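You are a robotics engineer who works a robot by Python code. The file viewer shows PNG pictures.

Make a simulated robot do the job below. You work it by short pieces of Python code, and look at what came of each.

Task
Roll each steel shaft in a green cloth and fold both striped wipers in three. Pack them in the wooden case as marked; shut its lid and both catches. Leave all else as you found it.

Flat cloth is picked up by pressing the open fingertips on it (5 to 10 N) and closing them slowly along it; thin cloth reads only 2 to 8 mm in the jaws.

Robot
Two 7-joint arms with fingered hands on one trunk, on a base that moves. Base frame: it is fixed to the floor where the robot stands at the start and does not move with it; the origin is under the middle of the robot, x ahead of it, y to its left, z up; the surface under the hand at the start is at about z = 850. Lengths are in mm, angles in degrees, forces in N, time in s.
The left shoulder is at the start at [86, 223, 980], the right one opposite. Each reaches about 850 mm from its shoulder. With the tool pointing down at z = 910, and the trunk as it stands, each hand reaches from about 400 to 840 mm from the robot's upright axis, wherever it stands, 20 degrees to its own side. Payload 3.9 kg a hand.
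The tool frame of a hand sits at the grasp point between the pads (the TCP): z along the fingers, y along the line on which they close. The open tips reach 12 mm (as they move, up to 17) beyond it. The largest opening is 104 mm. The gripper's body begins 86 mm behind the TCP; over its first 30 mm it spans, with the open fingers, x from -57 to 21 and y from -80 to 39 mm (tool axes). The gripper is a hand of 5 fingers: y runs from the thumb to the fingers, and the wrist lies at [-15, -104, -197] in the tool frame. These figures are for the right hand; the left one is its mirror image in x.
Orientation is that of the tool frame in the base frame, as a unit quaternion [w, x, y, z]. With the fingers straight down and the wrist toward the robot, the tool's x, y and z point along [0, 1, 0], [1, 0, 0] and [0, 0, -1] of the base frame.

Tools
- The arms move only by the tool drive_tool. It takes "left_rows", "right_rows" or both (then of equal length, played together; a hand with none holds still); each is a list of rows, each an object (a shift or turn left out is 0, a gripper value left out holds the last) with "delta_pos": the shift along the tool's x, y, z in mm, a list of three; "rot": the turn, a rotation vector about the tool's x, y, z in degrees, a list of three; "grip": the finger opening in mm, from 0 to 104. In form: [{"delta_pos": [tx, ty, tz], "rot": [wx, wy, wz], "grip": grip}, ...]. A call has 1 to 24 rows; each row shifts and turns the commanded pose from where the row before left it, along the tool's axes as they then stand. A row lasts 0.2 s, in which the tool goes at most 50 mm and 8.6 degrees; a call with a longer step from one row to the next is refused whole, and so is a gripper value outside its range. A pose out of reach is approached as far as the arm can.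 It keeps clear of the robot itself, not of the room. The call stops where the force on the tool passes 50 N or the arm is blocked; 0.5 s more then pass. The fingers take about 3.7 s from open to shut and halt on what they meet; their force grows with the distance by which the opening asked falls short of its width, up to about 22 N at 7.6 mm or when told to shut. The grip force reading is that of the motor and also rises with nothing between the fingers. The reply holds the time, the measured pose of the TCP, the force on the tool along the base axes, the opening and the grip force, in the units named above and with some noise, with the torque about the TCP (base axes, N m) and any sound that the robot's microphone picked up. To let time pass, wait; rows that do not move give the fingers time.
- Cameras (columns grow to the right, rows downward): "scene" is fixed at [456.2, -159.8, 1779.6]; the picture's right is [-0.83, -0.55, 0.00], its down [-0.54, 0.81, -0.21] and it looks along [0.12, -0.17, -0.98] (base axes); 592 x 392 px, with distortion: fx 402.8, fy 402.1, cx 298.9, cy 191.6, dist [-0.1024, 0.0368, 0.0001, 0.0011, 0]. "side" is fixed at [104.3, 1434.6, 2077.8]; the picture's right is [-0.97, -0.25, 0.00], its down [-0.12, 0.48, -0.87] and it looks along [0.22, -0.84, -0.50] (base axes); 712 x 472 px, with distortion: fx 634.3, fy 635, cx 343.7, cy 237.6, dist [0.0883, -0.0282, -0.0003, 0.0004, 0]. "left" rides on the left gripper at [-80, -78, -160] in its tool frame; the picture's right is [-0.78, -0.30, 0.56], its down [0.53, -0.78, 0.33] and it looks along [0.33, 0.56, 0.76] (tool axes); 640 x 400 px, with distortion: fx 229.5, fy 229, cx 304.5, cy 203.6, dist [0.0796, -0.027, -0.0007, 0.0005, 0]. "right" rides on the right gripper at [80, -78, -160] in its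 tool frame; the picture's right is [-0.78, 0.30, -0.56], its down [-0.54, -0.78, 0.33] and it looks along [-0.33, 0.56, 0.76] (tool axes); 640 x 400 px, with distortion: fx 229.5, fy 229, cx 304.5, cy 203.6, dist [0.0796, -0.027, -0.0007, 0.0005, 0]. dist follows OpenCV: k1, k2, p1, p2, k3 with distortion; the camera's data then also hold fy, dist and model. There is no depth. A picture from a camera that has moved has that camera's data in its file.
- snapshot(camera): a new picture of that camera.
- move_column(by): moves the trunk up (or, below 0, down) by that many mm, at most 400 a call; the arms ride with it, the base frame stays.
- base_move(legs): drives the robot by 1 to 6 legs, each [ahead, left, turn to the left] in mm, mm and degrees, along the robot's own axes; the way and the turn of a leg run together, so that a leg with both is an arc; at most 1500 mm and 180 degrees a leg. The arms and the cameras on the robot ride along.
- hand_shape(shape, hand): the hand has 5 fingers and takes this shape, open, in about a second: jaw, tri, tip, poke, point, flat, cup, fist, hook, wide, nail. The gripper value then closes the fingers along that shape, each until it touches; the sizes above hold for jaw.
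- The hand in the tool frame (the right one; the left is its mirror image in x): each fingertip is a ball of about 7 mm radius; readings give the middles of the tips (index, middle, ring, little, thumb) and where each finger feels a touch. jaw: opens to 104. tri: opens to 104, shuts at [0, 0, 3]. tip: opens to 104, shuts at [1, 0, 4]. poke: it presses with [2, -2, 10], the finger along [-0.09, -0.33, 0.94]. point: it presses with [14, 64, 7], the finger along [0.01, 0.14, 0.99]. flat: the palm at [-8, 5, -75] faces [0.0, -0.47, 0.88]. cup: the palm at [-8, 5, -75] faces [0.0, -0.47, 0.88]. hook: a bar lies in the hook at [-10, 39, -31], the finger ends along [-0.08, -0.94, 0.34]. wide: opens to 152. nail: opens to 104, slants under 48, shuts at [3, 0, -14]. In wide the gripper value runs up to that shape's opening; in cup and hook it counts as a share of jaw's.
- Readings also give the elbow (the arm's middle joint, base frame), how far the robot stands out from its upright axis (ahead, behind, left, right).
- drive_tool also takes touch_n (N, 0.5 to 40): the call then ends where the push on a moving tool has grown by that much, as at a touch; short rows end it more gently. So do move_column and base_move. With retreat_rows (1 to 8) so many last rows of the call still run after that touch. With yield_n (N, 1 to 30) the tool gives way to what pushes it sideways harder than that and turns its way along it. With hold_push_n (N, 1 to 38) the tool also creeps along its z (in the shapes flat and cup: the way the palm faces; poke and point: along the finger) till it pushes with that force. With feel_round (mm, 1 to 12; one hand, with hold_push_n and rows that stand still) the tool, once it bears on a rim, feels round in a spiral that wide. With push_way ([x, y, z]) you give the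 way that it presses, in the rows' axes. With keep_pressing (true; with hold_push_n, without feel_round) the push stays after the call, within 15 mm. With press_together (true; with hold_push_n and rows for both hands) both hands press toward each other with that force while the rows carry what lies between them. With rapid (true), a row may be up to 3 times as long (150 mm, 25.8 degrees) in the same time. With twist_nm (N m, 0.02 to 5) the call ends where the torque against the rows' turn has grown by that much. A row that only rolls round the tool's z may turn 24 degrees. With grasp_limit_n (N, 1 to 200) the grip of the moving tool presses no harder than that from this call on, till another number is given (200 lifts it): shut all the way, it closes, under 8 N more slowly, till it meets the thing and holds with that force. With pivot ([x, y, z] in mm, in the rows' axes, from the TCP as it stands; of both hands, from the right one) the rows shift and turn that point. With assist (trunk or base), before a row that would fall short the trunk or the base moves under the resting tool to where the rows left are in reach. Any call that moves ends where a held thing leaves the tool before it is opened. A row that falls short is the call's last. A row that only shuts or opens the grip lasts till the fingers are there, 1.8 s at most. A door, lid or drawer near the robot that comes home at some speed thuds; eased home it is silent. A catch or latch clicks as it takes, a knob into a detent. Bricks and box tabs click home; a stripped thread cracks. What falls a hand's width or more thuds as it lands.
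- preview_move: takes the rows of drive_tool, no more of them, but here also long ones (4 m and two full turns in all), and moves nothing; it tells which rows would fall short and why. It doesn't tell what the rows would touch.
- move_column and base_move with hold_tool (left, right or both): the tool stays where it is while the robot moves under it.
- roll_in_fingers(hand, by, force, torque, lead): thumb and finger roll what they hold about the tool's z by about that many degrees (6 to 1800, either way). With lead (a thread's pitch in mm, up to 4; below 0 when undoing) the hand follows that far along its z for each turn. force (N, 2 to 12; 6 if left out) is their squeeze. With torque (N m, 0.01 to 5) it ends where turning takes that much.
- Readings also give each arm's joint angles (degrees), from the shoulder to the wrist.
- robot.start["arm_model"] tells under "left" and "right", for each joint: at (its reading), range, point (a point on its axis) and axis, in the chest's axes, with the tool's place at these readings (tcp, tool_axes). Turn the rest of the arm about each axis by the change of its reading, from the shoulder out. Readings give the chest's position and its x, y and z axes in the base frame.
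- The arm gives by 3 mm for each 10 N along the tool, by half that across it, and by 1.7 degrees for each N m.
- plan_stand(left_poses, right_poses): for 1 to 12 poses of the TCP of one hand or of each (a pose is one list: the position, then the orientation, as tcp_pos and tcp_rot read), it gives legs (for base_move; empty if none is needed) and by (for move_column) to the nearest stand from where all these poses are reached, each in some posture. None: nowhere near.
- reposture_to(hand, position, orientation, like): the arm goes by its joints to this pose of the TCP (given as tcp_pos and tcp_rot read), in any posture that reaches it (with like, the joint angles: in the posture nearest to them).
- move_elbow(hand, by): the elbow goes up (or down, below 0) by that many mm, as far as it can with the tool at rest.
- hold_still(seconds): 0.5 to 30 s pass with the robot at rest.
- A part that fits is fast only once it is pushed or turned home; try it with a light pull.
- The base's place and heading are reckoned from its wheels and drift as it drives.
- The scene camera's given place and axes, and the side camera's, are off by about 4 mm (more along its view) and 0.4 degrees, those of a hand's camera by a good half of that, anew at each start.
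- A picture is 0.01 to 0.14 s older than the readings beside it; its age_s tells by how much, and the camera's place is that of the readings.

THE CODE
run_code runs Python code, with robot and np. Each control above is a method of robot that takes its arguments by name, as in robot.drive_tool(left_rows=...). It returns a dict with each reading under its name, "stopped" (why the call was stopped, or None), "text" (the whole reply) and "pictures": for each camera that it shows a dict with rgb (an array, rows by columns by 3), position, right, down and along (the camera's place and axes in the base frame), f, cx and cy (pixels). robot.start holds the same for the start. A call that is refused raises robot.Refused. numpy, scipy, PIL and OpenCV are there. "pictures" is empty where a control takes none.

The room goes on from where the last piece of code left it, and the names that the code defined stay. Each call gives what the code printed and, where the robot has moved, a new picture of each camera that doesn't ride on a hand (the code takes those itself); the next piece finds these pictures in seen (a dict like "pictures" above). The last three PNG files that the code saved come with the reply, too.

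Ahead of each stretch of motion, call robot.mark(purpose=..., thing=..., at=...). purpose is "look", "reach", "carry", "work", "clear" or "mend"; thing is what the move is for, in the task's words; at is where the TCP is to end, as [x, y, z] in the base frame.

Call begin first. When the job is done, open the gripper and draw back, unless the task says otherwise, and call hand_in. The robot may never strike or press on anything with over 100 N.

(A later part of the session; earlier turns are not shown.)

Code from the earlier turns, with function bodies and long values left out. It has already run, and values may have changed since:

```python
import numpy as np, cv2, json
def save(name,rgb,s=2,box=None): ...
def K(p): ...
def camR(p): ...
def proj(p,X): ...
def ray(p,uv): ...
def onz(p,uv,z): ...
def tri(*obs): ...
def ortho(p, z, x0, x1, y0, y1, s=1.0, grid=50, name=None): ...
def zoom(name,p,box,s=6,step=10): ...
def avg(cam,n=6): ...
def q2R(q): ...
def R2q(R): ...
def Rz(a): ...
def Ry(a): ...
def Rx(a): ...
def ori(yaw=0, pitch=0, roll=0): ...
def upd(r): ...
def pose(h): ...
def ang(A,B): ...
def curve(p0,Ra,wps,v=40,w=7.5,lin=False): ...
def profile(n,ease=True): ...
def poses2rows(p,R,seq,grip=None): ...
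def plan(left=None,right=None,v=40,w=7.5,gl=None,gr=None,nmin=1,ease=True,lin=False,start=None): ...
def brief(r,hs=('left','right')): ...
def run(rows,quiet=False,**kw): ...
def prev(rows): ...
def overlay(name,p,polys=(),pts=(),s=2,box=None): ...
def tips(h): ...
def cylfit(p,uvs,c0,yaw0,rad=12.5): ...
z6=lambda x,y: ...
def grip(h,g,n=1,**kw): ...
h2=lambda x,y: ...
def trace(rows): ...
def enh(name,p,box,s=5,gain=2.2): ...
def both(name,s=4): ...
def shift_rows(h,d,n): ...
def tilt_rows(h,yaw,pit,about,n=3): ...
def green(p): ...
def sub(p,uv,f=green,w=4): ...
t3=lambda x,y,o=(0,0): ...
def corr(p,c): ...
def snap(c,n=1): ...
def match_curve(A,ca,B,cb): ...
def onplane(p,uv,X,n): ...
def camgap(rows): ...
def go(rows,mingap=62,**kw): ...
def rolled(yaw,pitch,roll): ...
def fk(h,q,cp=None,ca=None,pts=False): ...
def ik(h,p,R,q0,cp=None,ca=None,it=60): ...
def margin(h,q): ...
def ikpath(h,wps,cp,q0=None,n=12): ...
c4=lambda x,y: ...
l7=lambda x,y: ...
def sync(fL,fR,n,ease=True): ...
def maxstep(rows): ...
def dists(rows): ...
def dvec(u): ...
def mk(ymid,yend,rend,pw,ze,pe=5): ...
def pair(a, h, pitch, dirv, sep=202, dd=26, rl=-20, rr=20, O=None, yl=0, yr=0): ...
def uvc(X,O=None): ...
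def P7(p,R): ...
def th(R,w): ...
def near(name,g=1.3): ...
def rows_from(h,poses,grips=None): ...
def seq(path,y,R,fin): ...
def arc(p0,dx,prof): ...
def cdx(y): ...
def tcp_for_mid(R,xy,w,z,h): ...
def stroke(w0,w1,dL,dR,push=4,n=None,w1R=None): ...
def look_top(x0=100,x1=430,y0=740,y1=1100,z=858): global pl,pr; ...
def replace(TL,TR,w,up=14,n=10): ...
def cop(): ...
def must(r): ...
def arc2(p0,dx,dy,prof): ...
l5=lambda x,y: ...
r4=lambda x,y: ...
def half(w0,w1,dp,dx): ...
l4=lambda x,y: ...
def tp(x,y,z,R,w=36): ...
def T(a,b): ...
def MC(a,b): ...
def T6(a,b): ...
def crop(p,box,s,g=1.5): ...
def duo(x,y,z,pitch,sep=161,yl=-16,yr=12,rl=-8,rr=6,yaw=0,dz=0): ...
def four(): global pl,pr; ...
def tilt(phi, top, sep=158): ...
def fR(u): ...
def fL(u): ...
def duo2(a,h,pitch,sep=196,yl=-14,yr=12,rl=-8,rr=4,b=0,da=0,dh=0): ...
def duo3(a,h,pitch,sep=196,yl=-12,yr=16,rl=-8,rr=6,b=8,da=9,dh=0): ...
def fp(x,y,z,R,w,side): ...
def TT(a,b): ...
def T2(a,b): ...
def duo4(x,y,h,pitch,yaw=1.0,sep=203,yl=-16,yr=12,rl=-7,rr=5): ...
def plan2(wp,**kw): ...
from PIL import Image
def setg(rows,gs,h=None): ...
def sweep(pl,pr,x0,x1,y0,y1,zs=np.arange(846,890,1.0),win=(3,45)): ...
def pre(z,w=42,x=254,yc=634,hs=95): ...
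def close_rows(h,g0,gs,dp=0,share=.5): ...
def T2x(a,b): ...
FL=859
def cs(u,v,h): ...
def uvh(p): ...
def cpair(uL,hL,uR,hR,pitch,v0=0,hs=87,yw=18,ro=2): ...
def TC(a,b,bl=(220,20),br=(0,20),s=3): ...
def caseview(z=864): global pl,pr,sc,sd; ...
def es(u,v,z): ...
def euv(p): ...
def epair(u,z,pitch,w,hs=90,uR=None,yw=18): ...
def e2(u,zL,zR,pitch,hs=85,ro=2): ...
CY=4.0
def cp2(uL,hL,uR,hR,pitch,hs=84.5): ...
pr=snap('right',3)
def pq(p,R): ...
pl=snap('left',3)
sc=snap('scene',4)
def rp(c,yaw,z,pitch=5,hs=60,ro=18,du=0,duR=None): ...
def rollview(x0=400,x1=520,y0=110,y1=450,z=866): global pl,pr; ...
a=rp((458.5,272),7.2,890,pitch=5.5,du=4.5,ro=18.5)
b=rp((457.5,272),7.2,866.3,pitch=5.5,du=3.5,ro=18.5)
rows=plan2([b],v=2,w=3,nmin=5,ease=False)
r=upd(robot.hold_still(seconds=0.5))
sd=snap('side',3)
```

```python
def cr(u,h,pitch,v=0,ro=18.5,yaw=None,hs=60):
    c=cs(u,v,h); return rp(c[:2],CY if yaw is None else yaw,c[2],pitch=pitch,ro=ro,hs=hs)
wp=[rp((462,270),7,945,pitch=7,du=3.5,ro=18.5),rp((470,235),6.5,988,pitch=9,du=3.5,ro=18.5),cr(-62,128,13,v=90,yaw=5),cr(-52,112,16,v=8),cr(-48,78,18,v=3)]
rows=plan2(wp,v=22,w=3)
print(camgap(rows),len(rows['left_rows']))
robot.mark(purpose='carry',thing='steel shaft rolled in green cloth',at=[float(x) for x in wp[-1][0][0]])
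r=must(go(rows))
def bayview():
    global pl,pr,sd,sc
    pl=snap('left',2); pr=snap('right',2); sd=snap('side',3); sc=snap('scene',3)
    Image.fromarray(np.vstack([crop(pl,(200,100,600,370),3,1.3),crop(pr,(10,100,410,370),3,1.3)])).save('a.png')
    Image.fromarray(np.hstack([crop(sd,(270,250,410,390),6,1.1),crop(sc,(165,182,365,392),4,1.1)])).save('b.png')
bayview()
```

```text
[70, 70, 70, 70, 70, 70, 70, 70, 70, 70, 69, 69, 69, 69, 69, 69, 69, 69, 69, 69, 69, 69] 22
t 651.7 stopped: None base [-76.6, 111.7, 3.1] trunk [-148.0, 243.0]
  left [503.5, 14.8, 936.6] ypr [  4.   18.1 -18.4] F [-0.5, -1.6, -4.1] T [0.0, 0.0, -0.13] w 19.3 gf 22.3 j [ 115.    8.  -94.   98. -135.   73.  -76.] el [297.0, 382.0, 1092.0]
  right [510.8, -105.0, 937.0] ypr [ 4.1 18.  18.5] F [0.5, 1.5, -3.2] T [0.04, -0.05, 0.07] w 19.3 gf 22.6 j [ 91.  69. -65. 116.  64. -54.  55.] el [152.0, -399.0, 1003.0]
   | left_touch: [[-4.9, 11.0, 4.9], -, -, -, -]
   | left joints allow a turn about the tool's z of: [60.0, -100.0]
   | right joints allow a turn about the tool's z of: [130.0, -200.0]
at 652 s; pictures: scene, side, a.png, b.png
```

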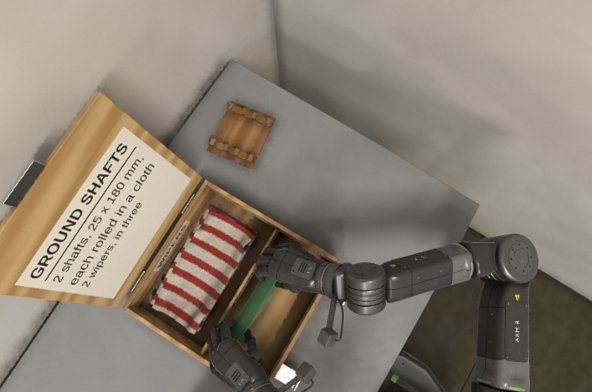

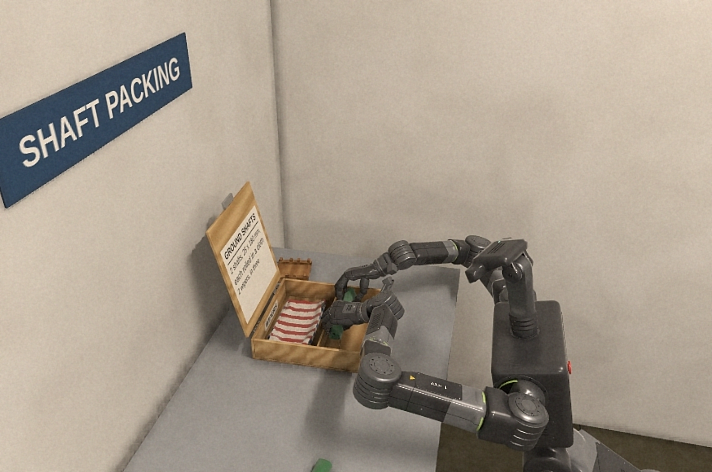

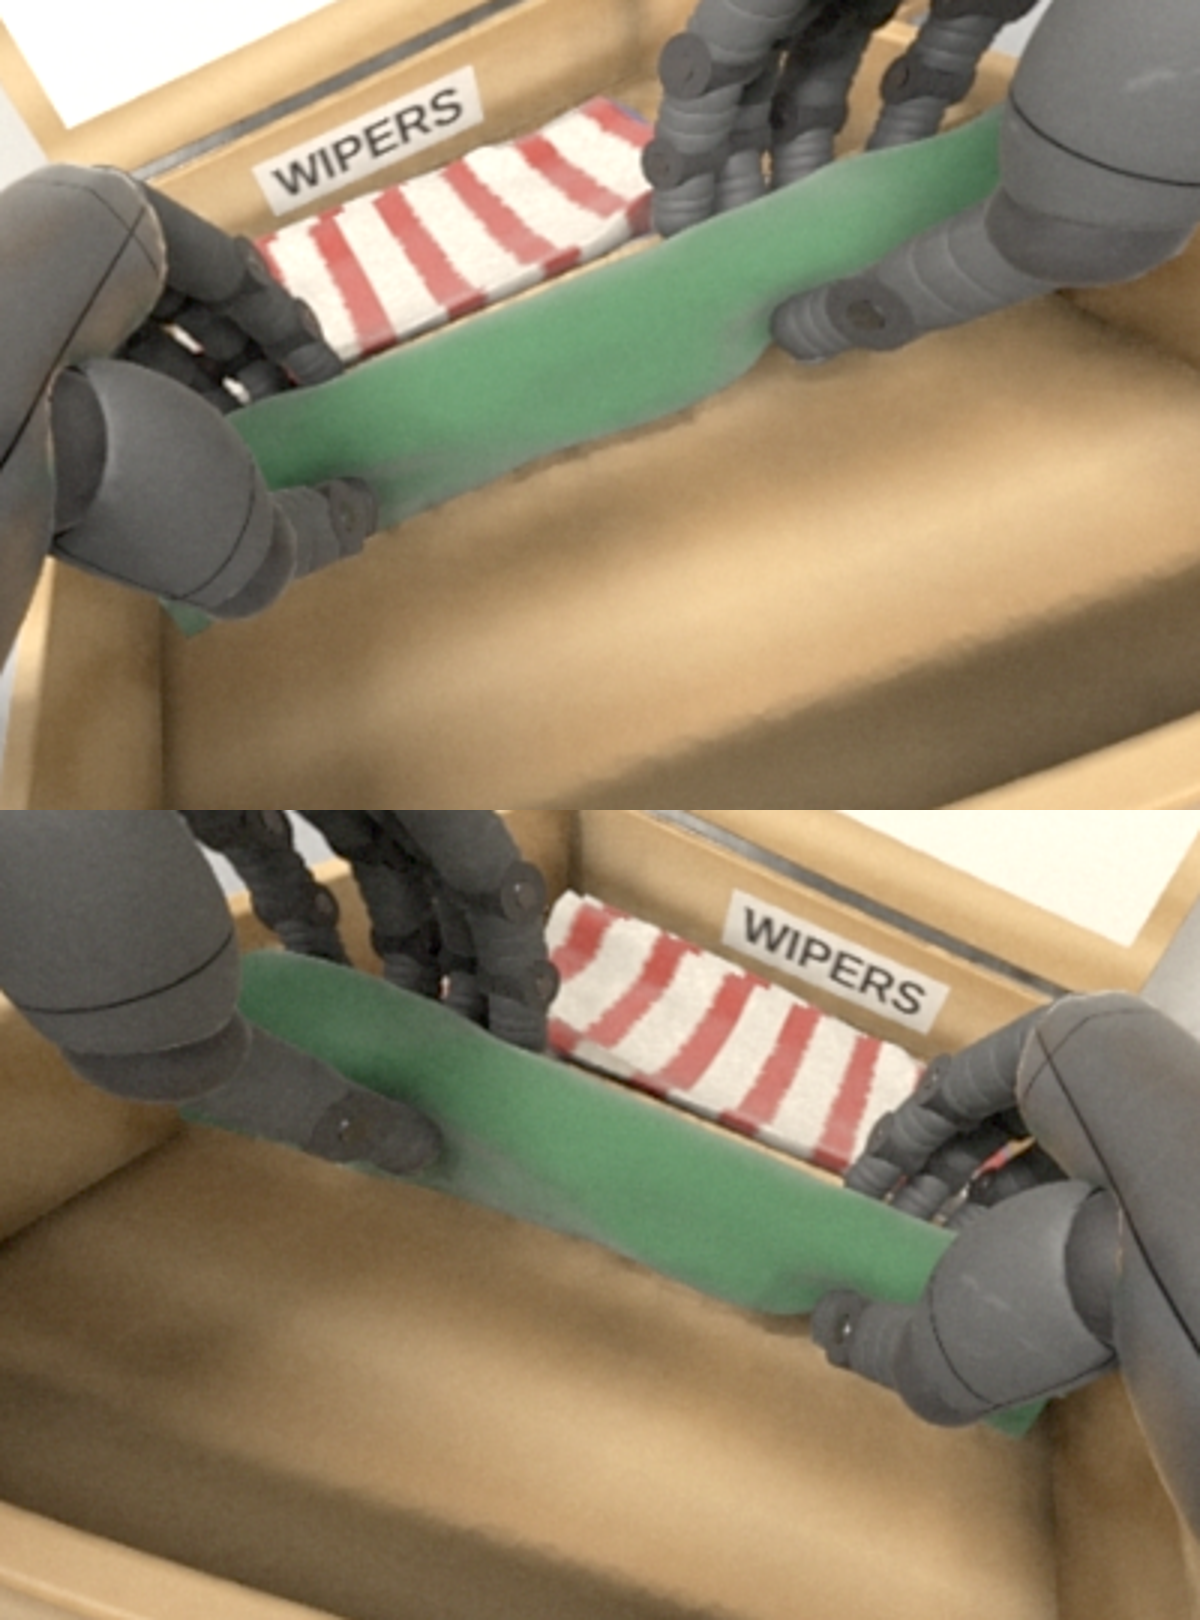

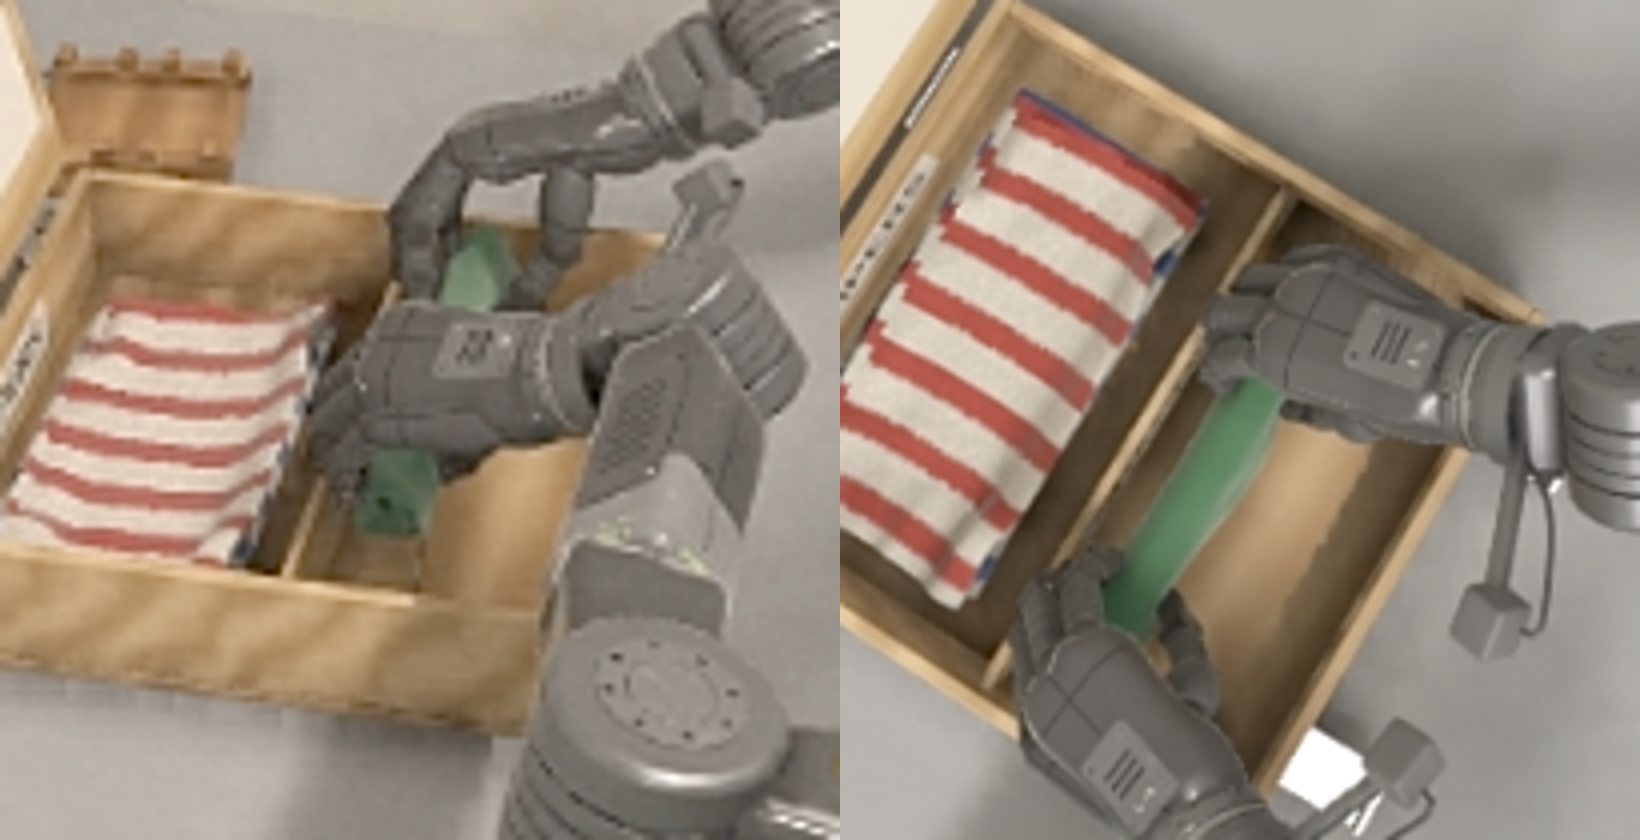

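```python
def TB(a,b): return TC(a,(b[0],b[1]-810),bl=(200,100),br=(10,100),s=3)
print('tail L',TB((190,636),(182,1113)))
print('WIP lab',TB((253,168),(735,890)),TB((473,66),(951,990)),TB((484,120),(930,1034)))
def onuv(p,uv,h): return uvh(onz(p,uv,FL+h))
# floor/wall junctions
print('left wall foot',onuv(pl,(200+162/3,100+700/3),-1),onuv(pr,(10+60/3,100+(1210-810)/3),-1))
print('right wall foot',onuv(pl,(200+1150/3,100+345/3),-1),onuv(pr,(10+1055/3,100+(1520-810)/3),-1))
print('front rim inner',onuv(pl,(200+1100/3,100+745/3),62),onuv(pr,(10+200/3,100+(1568-810)/3),62))
print('divider top',onuv(pl,(200+520/3,100+296/3),44),onuv(pr,(10+720/3,100+(1133-810)/3),44))
for h in(20,30,40,50): print(h,onuv(pr,(10+1020/3,100+(1435-810)/3),h))
print(uvh(pose('left')[0]),uvh(pose('right')[0]))
print([uvh(t) for t in tips('left')],[uvh(t) for t in tips('right')])
```

```text
tail L (array([-61.7, 127.3,  35.4]), np.float64(0.9))
WIP lab (array([191.9,  67.9,  43.7]), np.float64(0.2)) (array([193.1, -67.7,  43.1]), np.float64(0.1)) (array([201.9, -69.5,   4.8]), np.float64(0.7))
left wall foot [-58.3 155.6  -1. ] [-79.7 150.9  -1. ]
right wall foot [ -66.1 -158.5   -1. ] [ -57.5 -160.8   -1. ]
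front rim inner [-152.   -35.5   62. ] [-151.5   28.7   62. ]
divider top [  5.8 -12.1  44. ] [ 5.   0.5 44. ]
20 [ -46.5 -136.2   20. ]
30 [ -53.1 -131.2   30. ]
40 [ -59.6 -126.1   40. ]
50 [ -66.1 -121.1   50. ]
[-47.7  63.3  77.6] [-48.8 -56.7  78. ]
[array([-30.1,  58. ,  81.2]), array([-27.5,  71.8,  75.7]), array([-28.2,  88.3,  74.5]), array([-34. , 107.8,  79.7]), array([-66.2,  62.4,  69.1])] [array([-30.3, -49.5,  82.2]), array([-28.1, -65.8,  75.8]), array([-27.3, -83.1,  74.4]), array([ -34.2, -101.6,   79.6]), array([-67.3, -56. ,  68.8])]
at 652 s; pictures: none, as the robot has not moved
```

```python
wp=[cr(-48,46,18,v=0),cr(-60,35,16,v=0),cr(-80,25,12,v=0),cr(-86,21,9,v=0)]
rows=plan2(wp,v=8,w=3)
robot.mark(purpose='carry',thing='steel shaft rolled in green cloth',at=[float(x) for x in cr(-56,15,9)[0][0]])
r=must(go(rows))
bayview()
```

```text
t 655.1 stopped: None base [-76.6, 111.7, 3.1] trunk [-148.0, 243.0]
  left [465.1, 8.6, 880.4] ypr [  3.9   9.2 -18.3] F [-0.4, -2.0, -4.1] T [-0.02, 0.0, -0.11] w 19.3 gf 22.4 j [ 111.    8.  -94.  101. -131.   75.  -73.] el [302.0, 379.0, 1067.0]
  right [473.3, -111.4, 880.5] ypr [ 3.8  9.2 18.6] F [0.1, 2.3, -3.6] T [-0.02, 0.0, 0.08] w 19.3 gf 22.0 j [ 86.  73. -66. 120.  66. -55.  56.] el [133.0, -408.0, 996.0]
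   | left joints allow a turn about the tool's z of: [60.0, -120.0]
   | right joints allow a turn about the tool's z of: [130.0, -200.0]
at 658 s; pictures: scene, side, a.png, b.png
```

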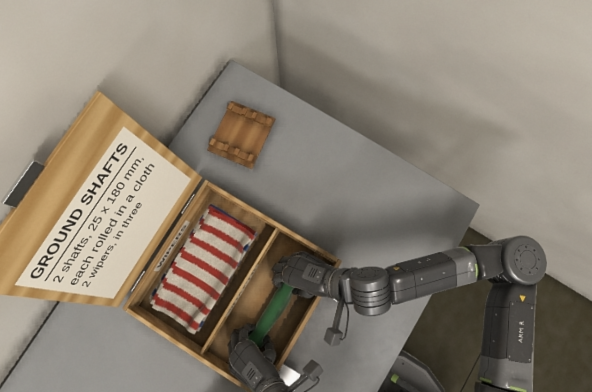

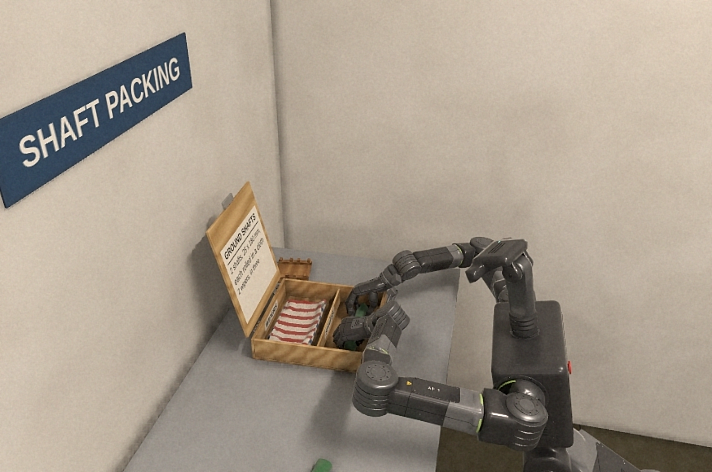

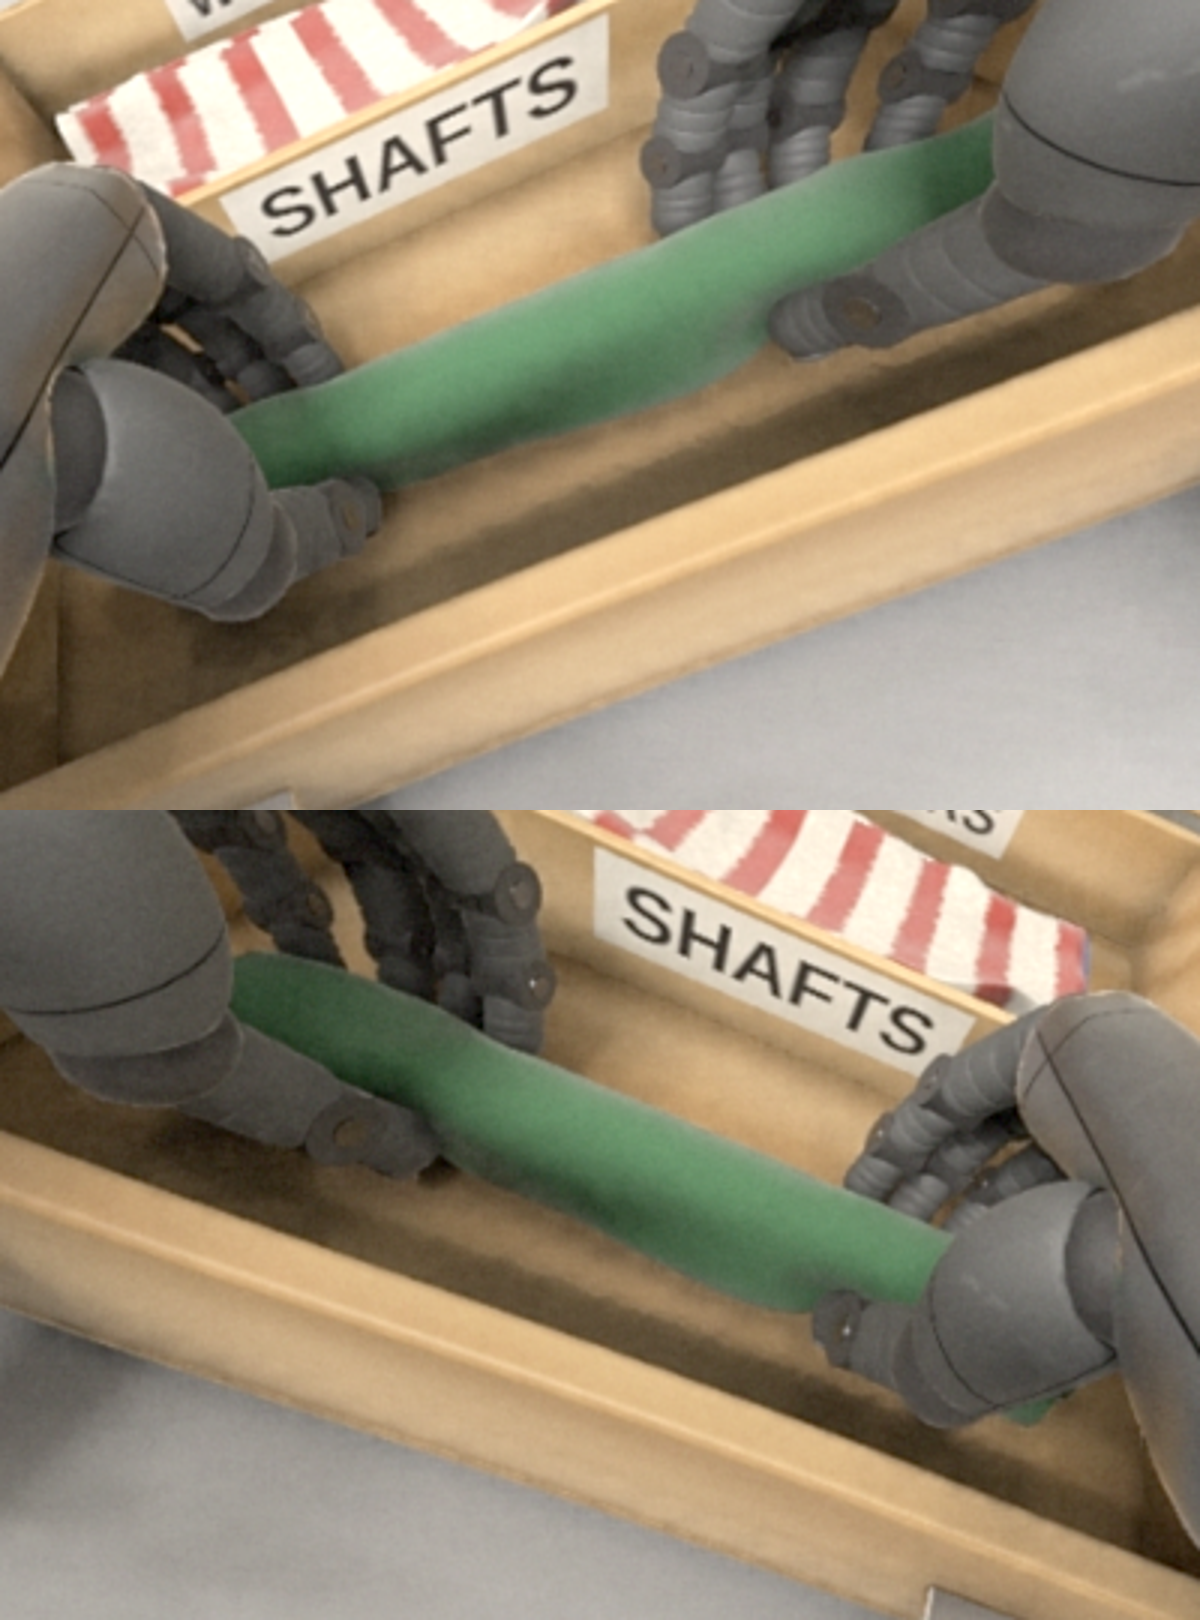

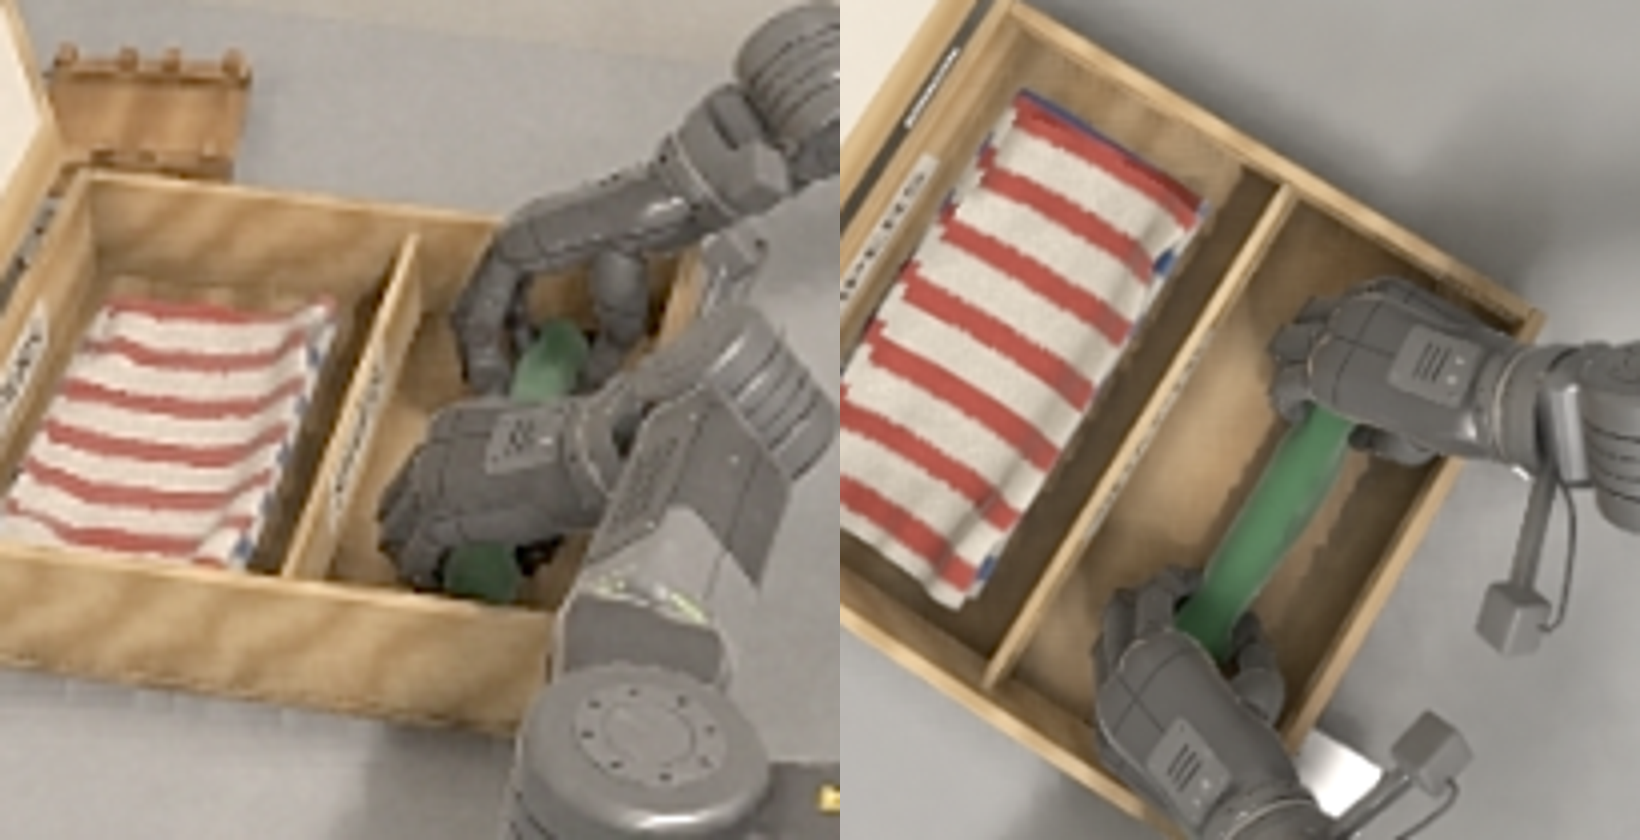

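```python
rows=plan2([cr(-88,12,8,v=0)],v=2.5,w=3,ease=False)
r=go(rows,touch_n=2.5)
r=upd(robot.hold_still(seconds=0.5)); brief(r)
print(uvh(pose('left')[0]),uvh(pose('right')[0]))
print([uvh(t) for t in tips('left')],[uvh(t) for t in tips('right')])
```

```text
t 659.2 stopped: stopped in row 4 (right hand): the force on the tool changed by as much as was asked; the commanded pose now lies on the row's line, as far along as the tool got base [-76.6, 111.7, 3.1] trunk [-148.0, 243.0]
  left [464.7, 8.9, 876.3] ypr [  4.2   8.4 -18.4] F [0.2, -1.8, -2.5] T [0.01, 0.06, -0.14] w 19.3 gf 21.6 j [ 110.    8.  -94.  100. -131.   75.  -73.] el [302.0, 379.0, 1065.0]
  right [473.0, -111.3, 877.6] ypr [ 4.   8.6 18.2] F [1.3, 1.8, -1.7] T [-0.01, 0.09, 0.16] w 19.3 gf 21.9 j [ 86.  72. -66. 119.  66. -56.  55.] el [135.0, -407.0, 995.0]
   | left_touch: [[-4.9, 11.3, 4.8], -, -, -, -]
   | left joints allow a turn about the tool's z of: [60.0, -120.0]
   | right joints allow a turn about the tool's z of: [130.0, -200.0]
t 659.9 stopped: None base [-76.6, 111.7, 3.1] trunk [-148.0, 243.0]
  left [464.6, 9.0, 876.7] ypr [  3.9   7.9 -18.7] F [0.2, -1.6, -3.9] T [-0.04, -0.03, -0.1] w 19.3 gf 21.8 j [ 110.    8.  -94.  100. -130.   74.  -73.] el [302.0, 381.0, 1064.0]
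  right [473.3, -111.2, 877.7] ypr [ 4.2  8.2 18.2] F [0.5, 1.6, -0.9] T [0.01, 0.07, 0.13] w 19.3 gf 21.4 j [ 86.  72. -66. 119.  67. -56.  55.] el [136.0, -406.0, 995.0]
   | left_mean force: [-0.03, -1.74, -3.27]
   | left_touch: [[-4.9, 11.4, 5.0], -, -, -, -]
   | right_mean force: [0.88, 1.65, -1.65]
[-86.9  60.2  17.7] [-86.6 -60.3  18.7]
[array([-68. ,  54. ,  17.7]), array([-67.4,  68.6,  12.2]), array([-68.2,  85.2,  11. ]), array([-72.9, 104.7,  17.1]), array([-106.6,   59.3,   12.6])] [array([-67.8, -52.2,  19.3]), array([-66. , -69.4,  13. ]), array([-66. , -86.6,  11.6]), array([ -71.9, -105.1,   18. ]), array([-106.5,  -59.6,   12.8])]
at 660 s; pictures: scene, side
```

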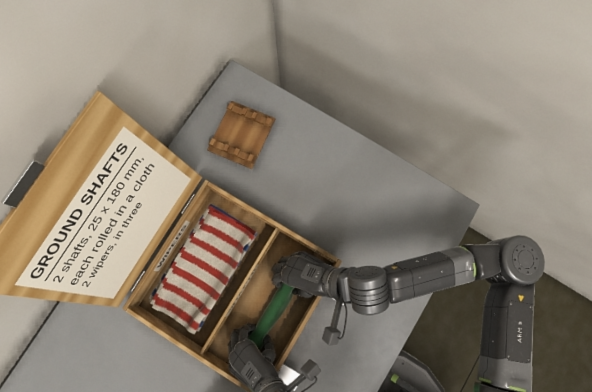

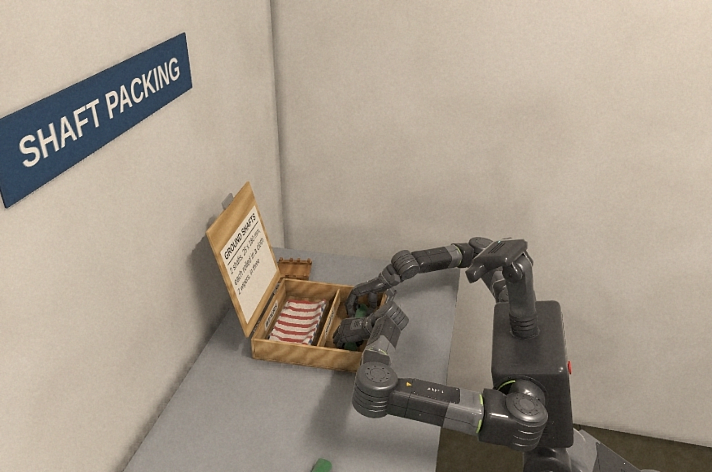

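```python
rows=plan2([cr(-80,16.8,9,v=0),cr(-54,16.6,12,v=0)],v=5,w=3,lin=True)
r=go(rows,touch_n=6)
r=upd(robot.hold_still(seconds=0.5)); brief(r)
print(uvh(pose('left')[0]),uvh(pose('right')[0]))
bayview()
```

```text
t 663.0 stopped: None base [-76.6, 111.7, 3.1] trunk [-148.0, 243.0]
  left [496.1, 11.1, 876.2] ypr [  4.3  11.8 -18.1] F [-3.0, -1.2, -1.9] T [-0.01, -0.06, -0.06] w 19.3 gf 21.9 j [ 110.    7.  -96.   96. -134.   72.  -75.] el [303.0, 376.0, 1062.0]
  right [505.1, -108.9, 876.8] ypr [ 3.8 11.8 18.6] F [-1.0, 1.7, 1.4] T [-0.01, 0.06, 0.16] w 19.3 gf 21.8 j [ 85.  69. -66. 114.  63. -53.  54.] el [151.0, -398.0, 987.0]
   | left_touch: [[-5.5, 12.3, 5.4], [12.5, 53.7, -30.4], -, -, -]
   | left joints allow a turn about the tool's z of: [60.0, -100.0]
   | right joints allow a turn about the tool's z of: [140.0, -190.0]
t 663.7 stopped: None base [-76.6, 111.7, 3.1] trunk [-148.0, 243.0]
  left [496.3, 11.1, 876.2] ypr [  4.3  11.9 -18. ] F [-3.1, -1.1, -2.1] T [-0.04, -0.05, -0.07] w 19.3 gf 22.0 j [ 110.    7.  -96.   96. -134.   72.  -75.] el [303.0, 376.0, 1061.0]
  right [505.3, -109.0, 876.7] ypr [ 3.8 11.8 18.6] F [-1.0, 1.8, 1.3] T [-0.01, 0.03, 0.14] w 19.3 gf 22.0 j [ 85.  69. -66. 114.  63. -53.  54.] el [151.0, -398.0, 987.0]
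   | left_mean force: [-3.18, -1.18, -2.22]
   | left_touch: [[-4.7, 12.8, 4.6], [12.1, 54.4, -30.3], -, -, -]
   | right_mean force: [-0.98, 1.75, 1.2]
[-55.1  60.1  17.2] [-54.5 -60.3  17.7]
at 666 s; pictures: scene, side, a.png, b.png
```

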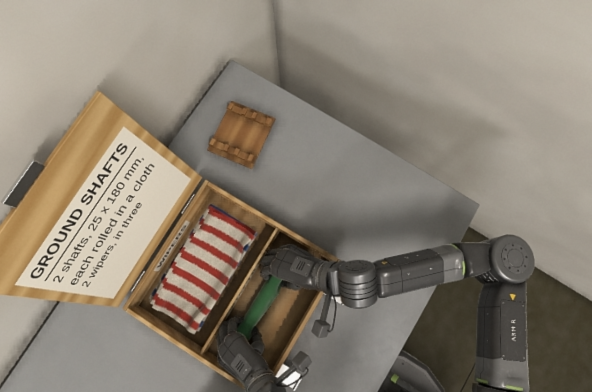

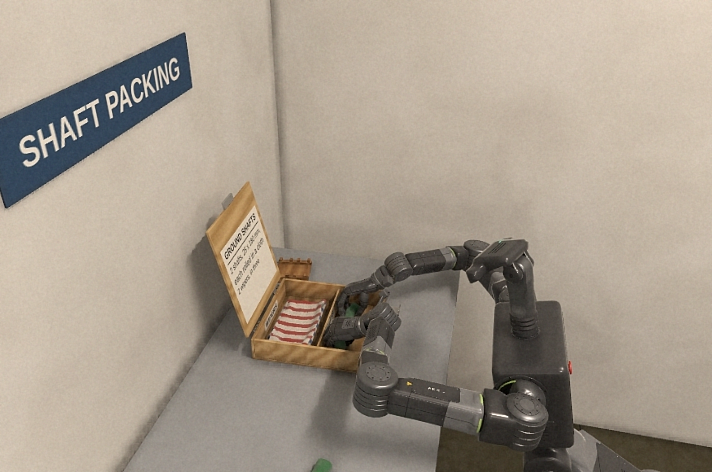

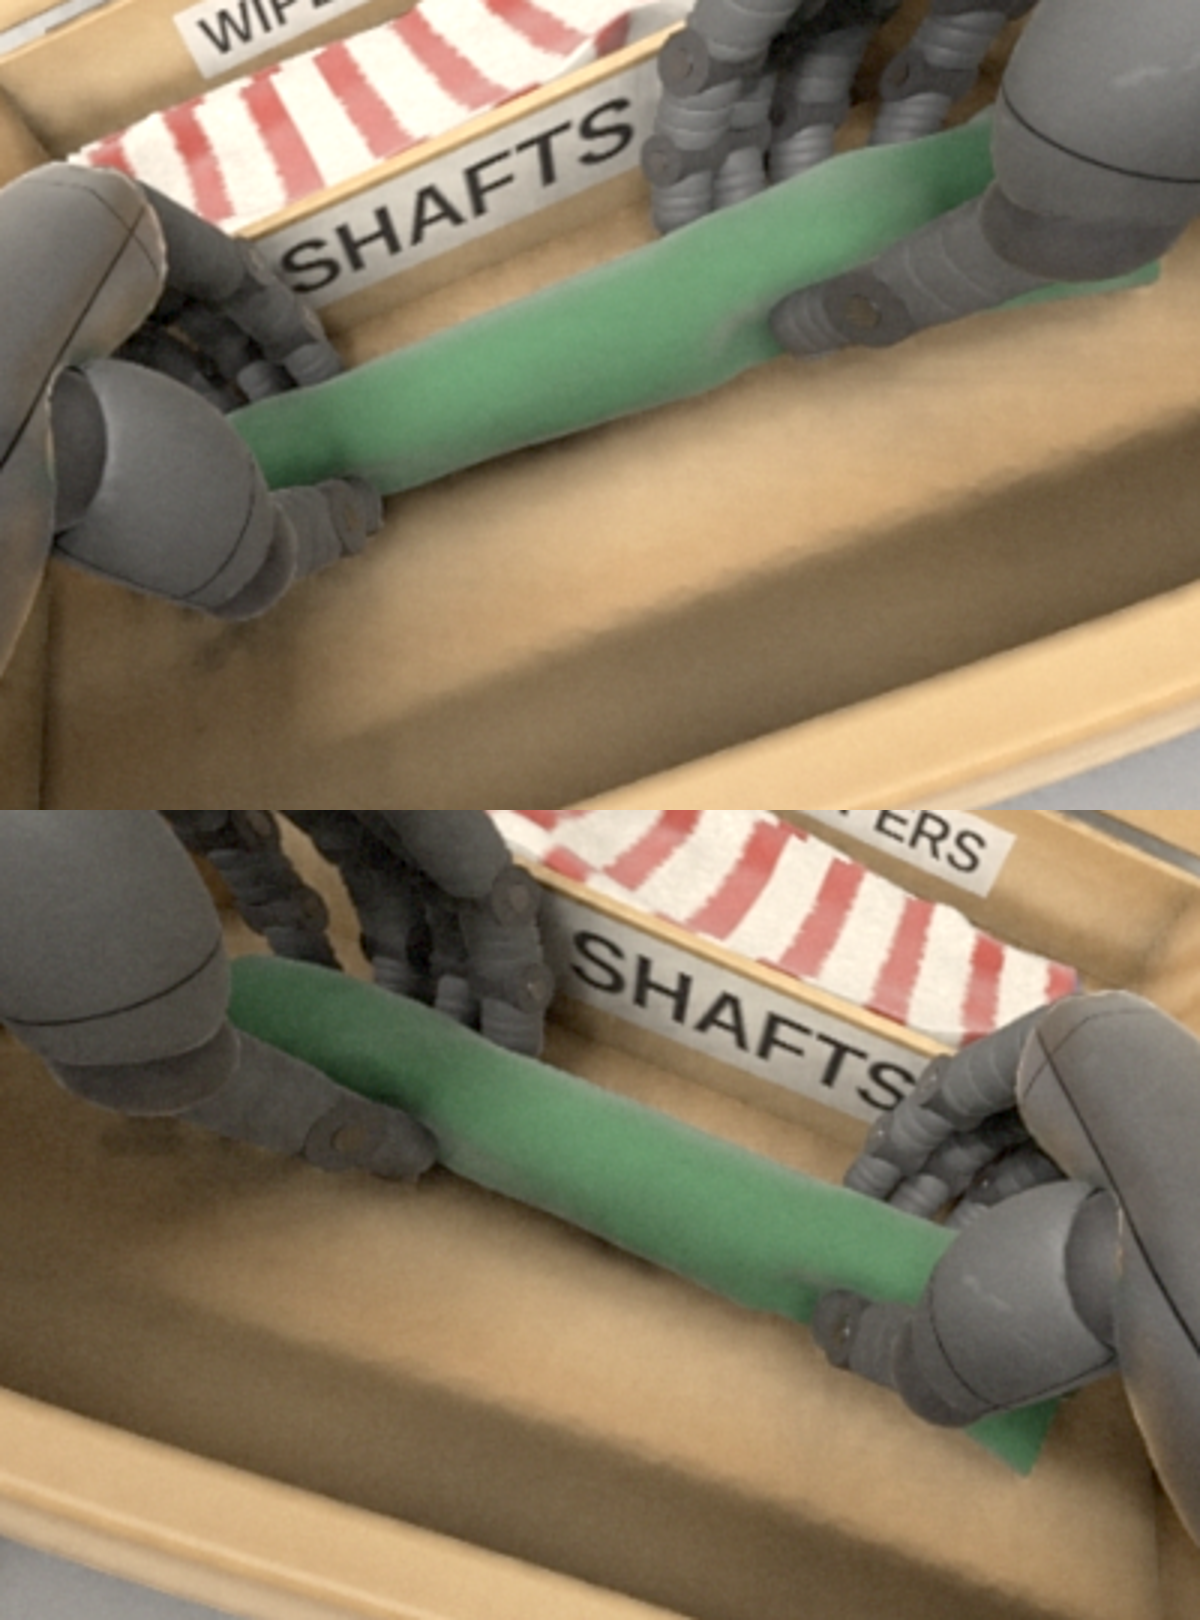

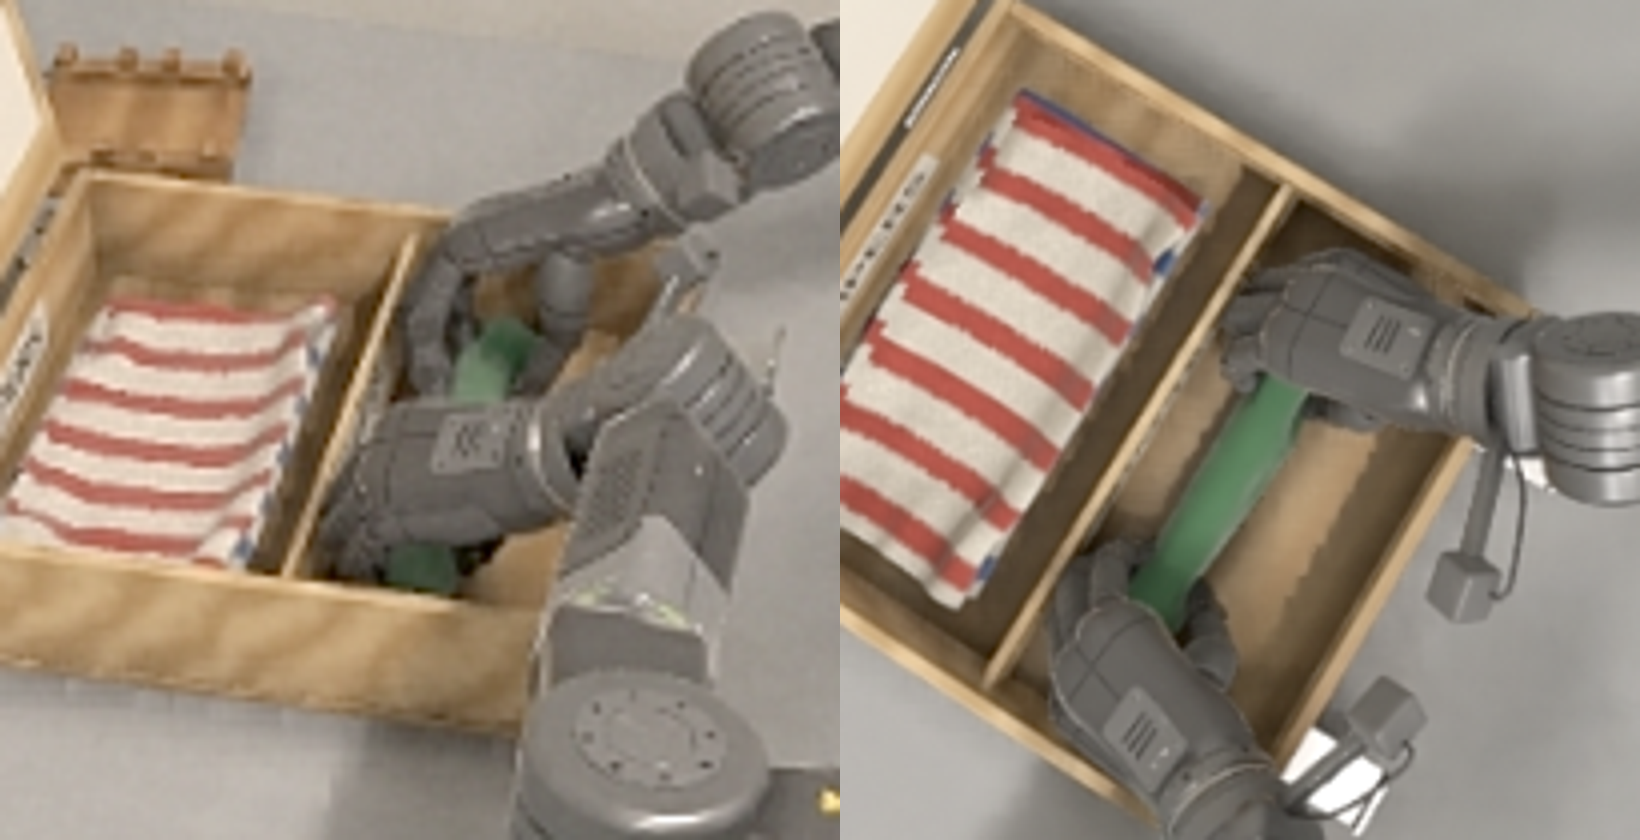

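```python
robot.mark(purpose='clear',thing='steel shaft rolled in green cloth',at=[float(x) for x in cr(-66,100,12)[0][0]])
rows=plan2([cr(-63.5,19.5,16,v=0)],v=2.2,w=3,nmin=5,ease=False); setg(rows,[21,24,28,31,34])
r=go(rows)
rows=plan2([cr(-62,36,18,v=0),cr(-63,60,17,v=0),cr(-68,100,10,v=0)],v=11,w=3)
r=go(rows)
bayview()
a=ortho(pl,874,400,570,-220,130,3,grid=25); b=ortho(pr,874,400,570,-220,130,3,grid=25)
Image.fromarray(np.vstack([a,b])).save('c.png')
```

```text
t 668.9 stopped: None base [-76.6, 111.7, 3.1] trunk [-148.0, 243.0]
  left [489.0, 10.8, 877.6] ypr [  3.5  16.1 -18.4] F [0.4, 0.1, -0.2] T [-0.01, 0.02, 0.0] w 33.8 gf 0.2 j [ 110.    8.  -97.  100. -140.   73.  -71.] el [301.9, 379.0, 1061.0]
  right [496.2, -109.6, 878.2] ypr [ 4.  16.3 18.7] F [0.2, -0.3, 1.5] T [-0.01, 0.01, -0.01] w 33.4 gf 0.1 j [ 82.  72. -66. 119.  57. -48.  58.] el [134.0, -406.0, 988.0]
   | right_touch: [-, -, -, -, [-5.4, -27.2, 12.5]]
   | left joints allow a turn about the tool's z of: [150.0, -130.0]
   | right joints allow a turn about the tool's z of: [130.0, -200.0]
t 671.4 stopped: None base [-76.6, 111.7, 3.1] trunk [-148.0, 243.0]
  left [483.7, 9.6, 959.1] ypr [  4.1  10.  -18.7] F [0.3, -0.1, -0.4] T [0.0, -0.01, 0.02] w 33.8 gf 0.1 j [ 117.    7.  -88.   95. -123.   76.  -81.] el [294.0, 378.0, 1105.0]
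  right [492.2, -108.9, 958.0] ypr [ 4.1 10.3 18.4] F [0.3, 0.1, 0.1] T [-0.03, 0.03, -0.01] w 34.5 gf 0.2 j [ 94.  67. -60. 113.  74. -66.  51.] el [163.0, -394.0, 1009.0]
   | left joints allow a turn about the tool's z of: [60.0, -90.0]
   | right joints allow a turn about the tool's z of: [160.0, -190.0]
at 671 s; pictures: scene, side, a.png, b.png, c.png
```

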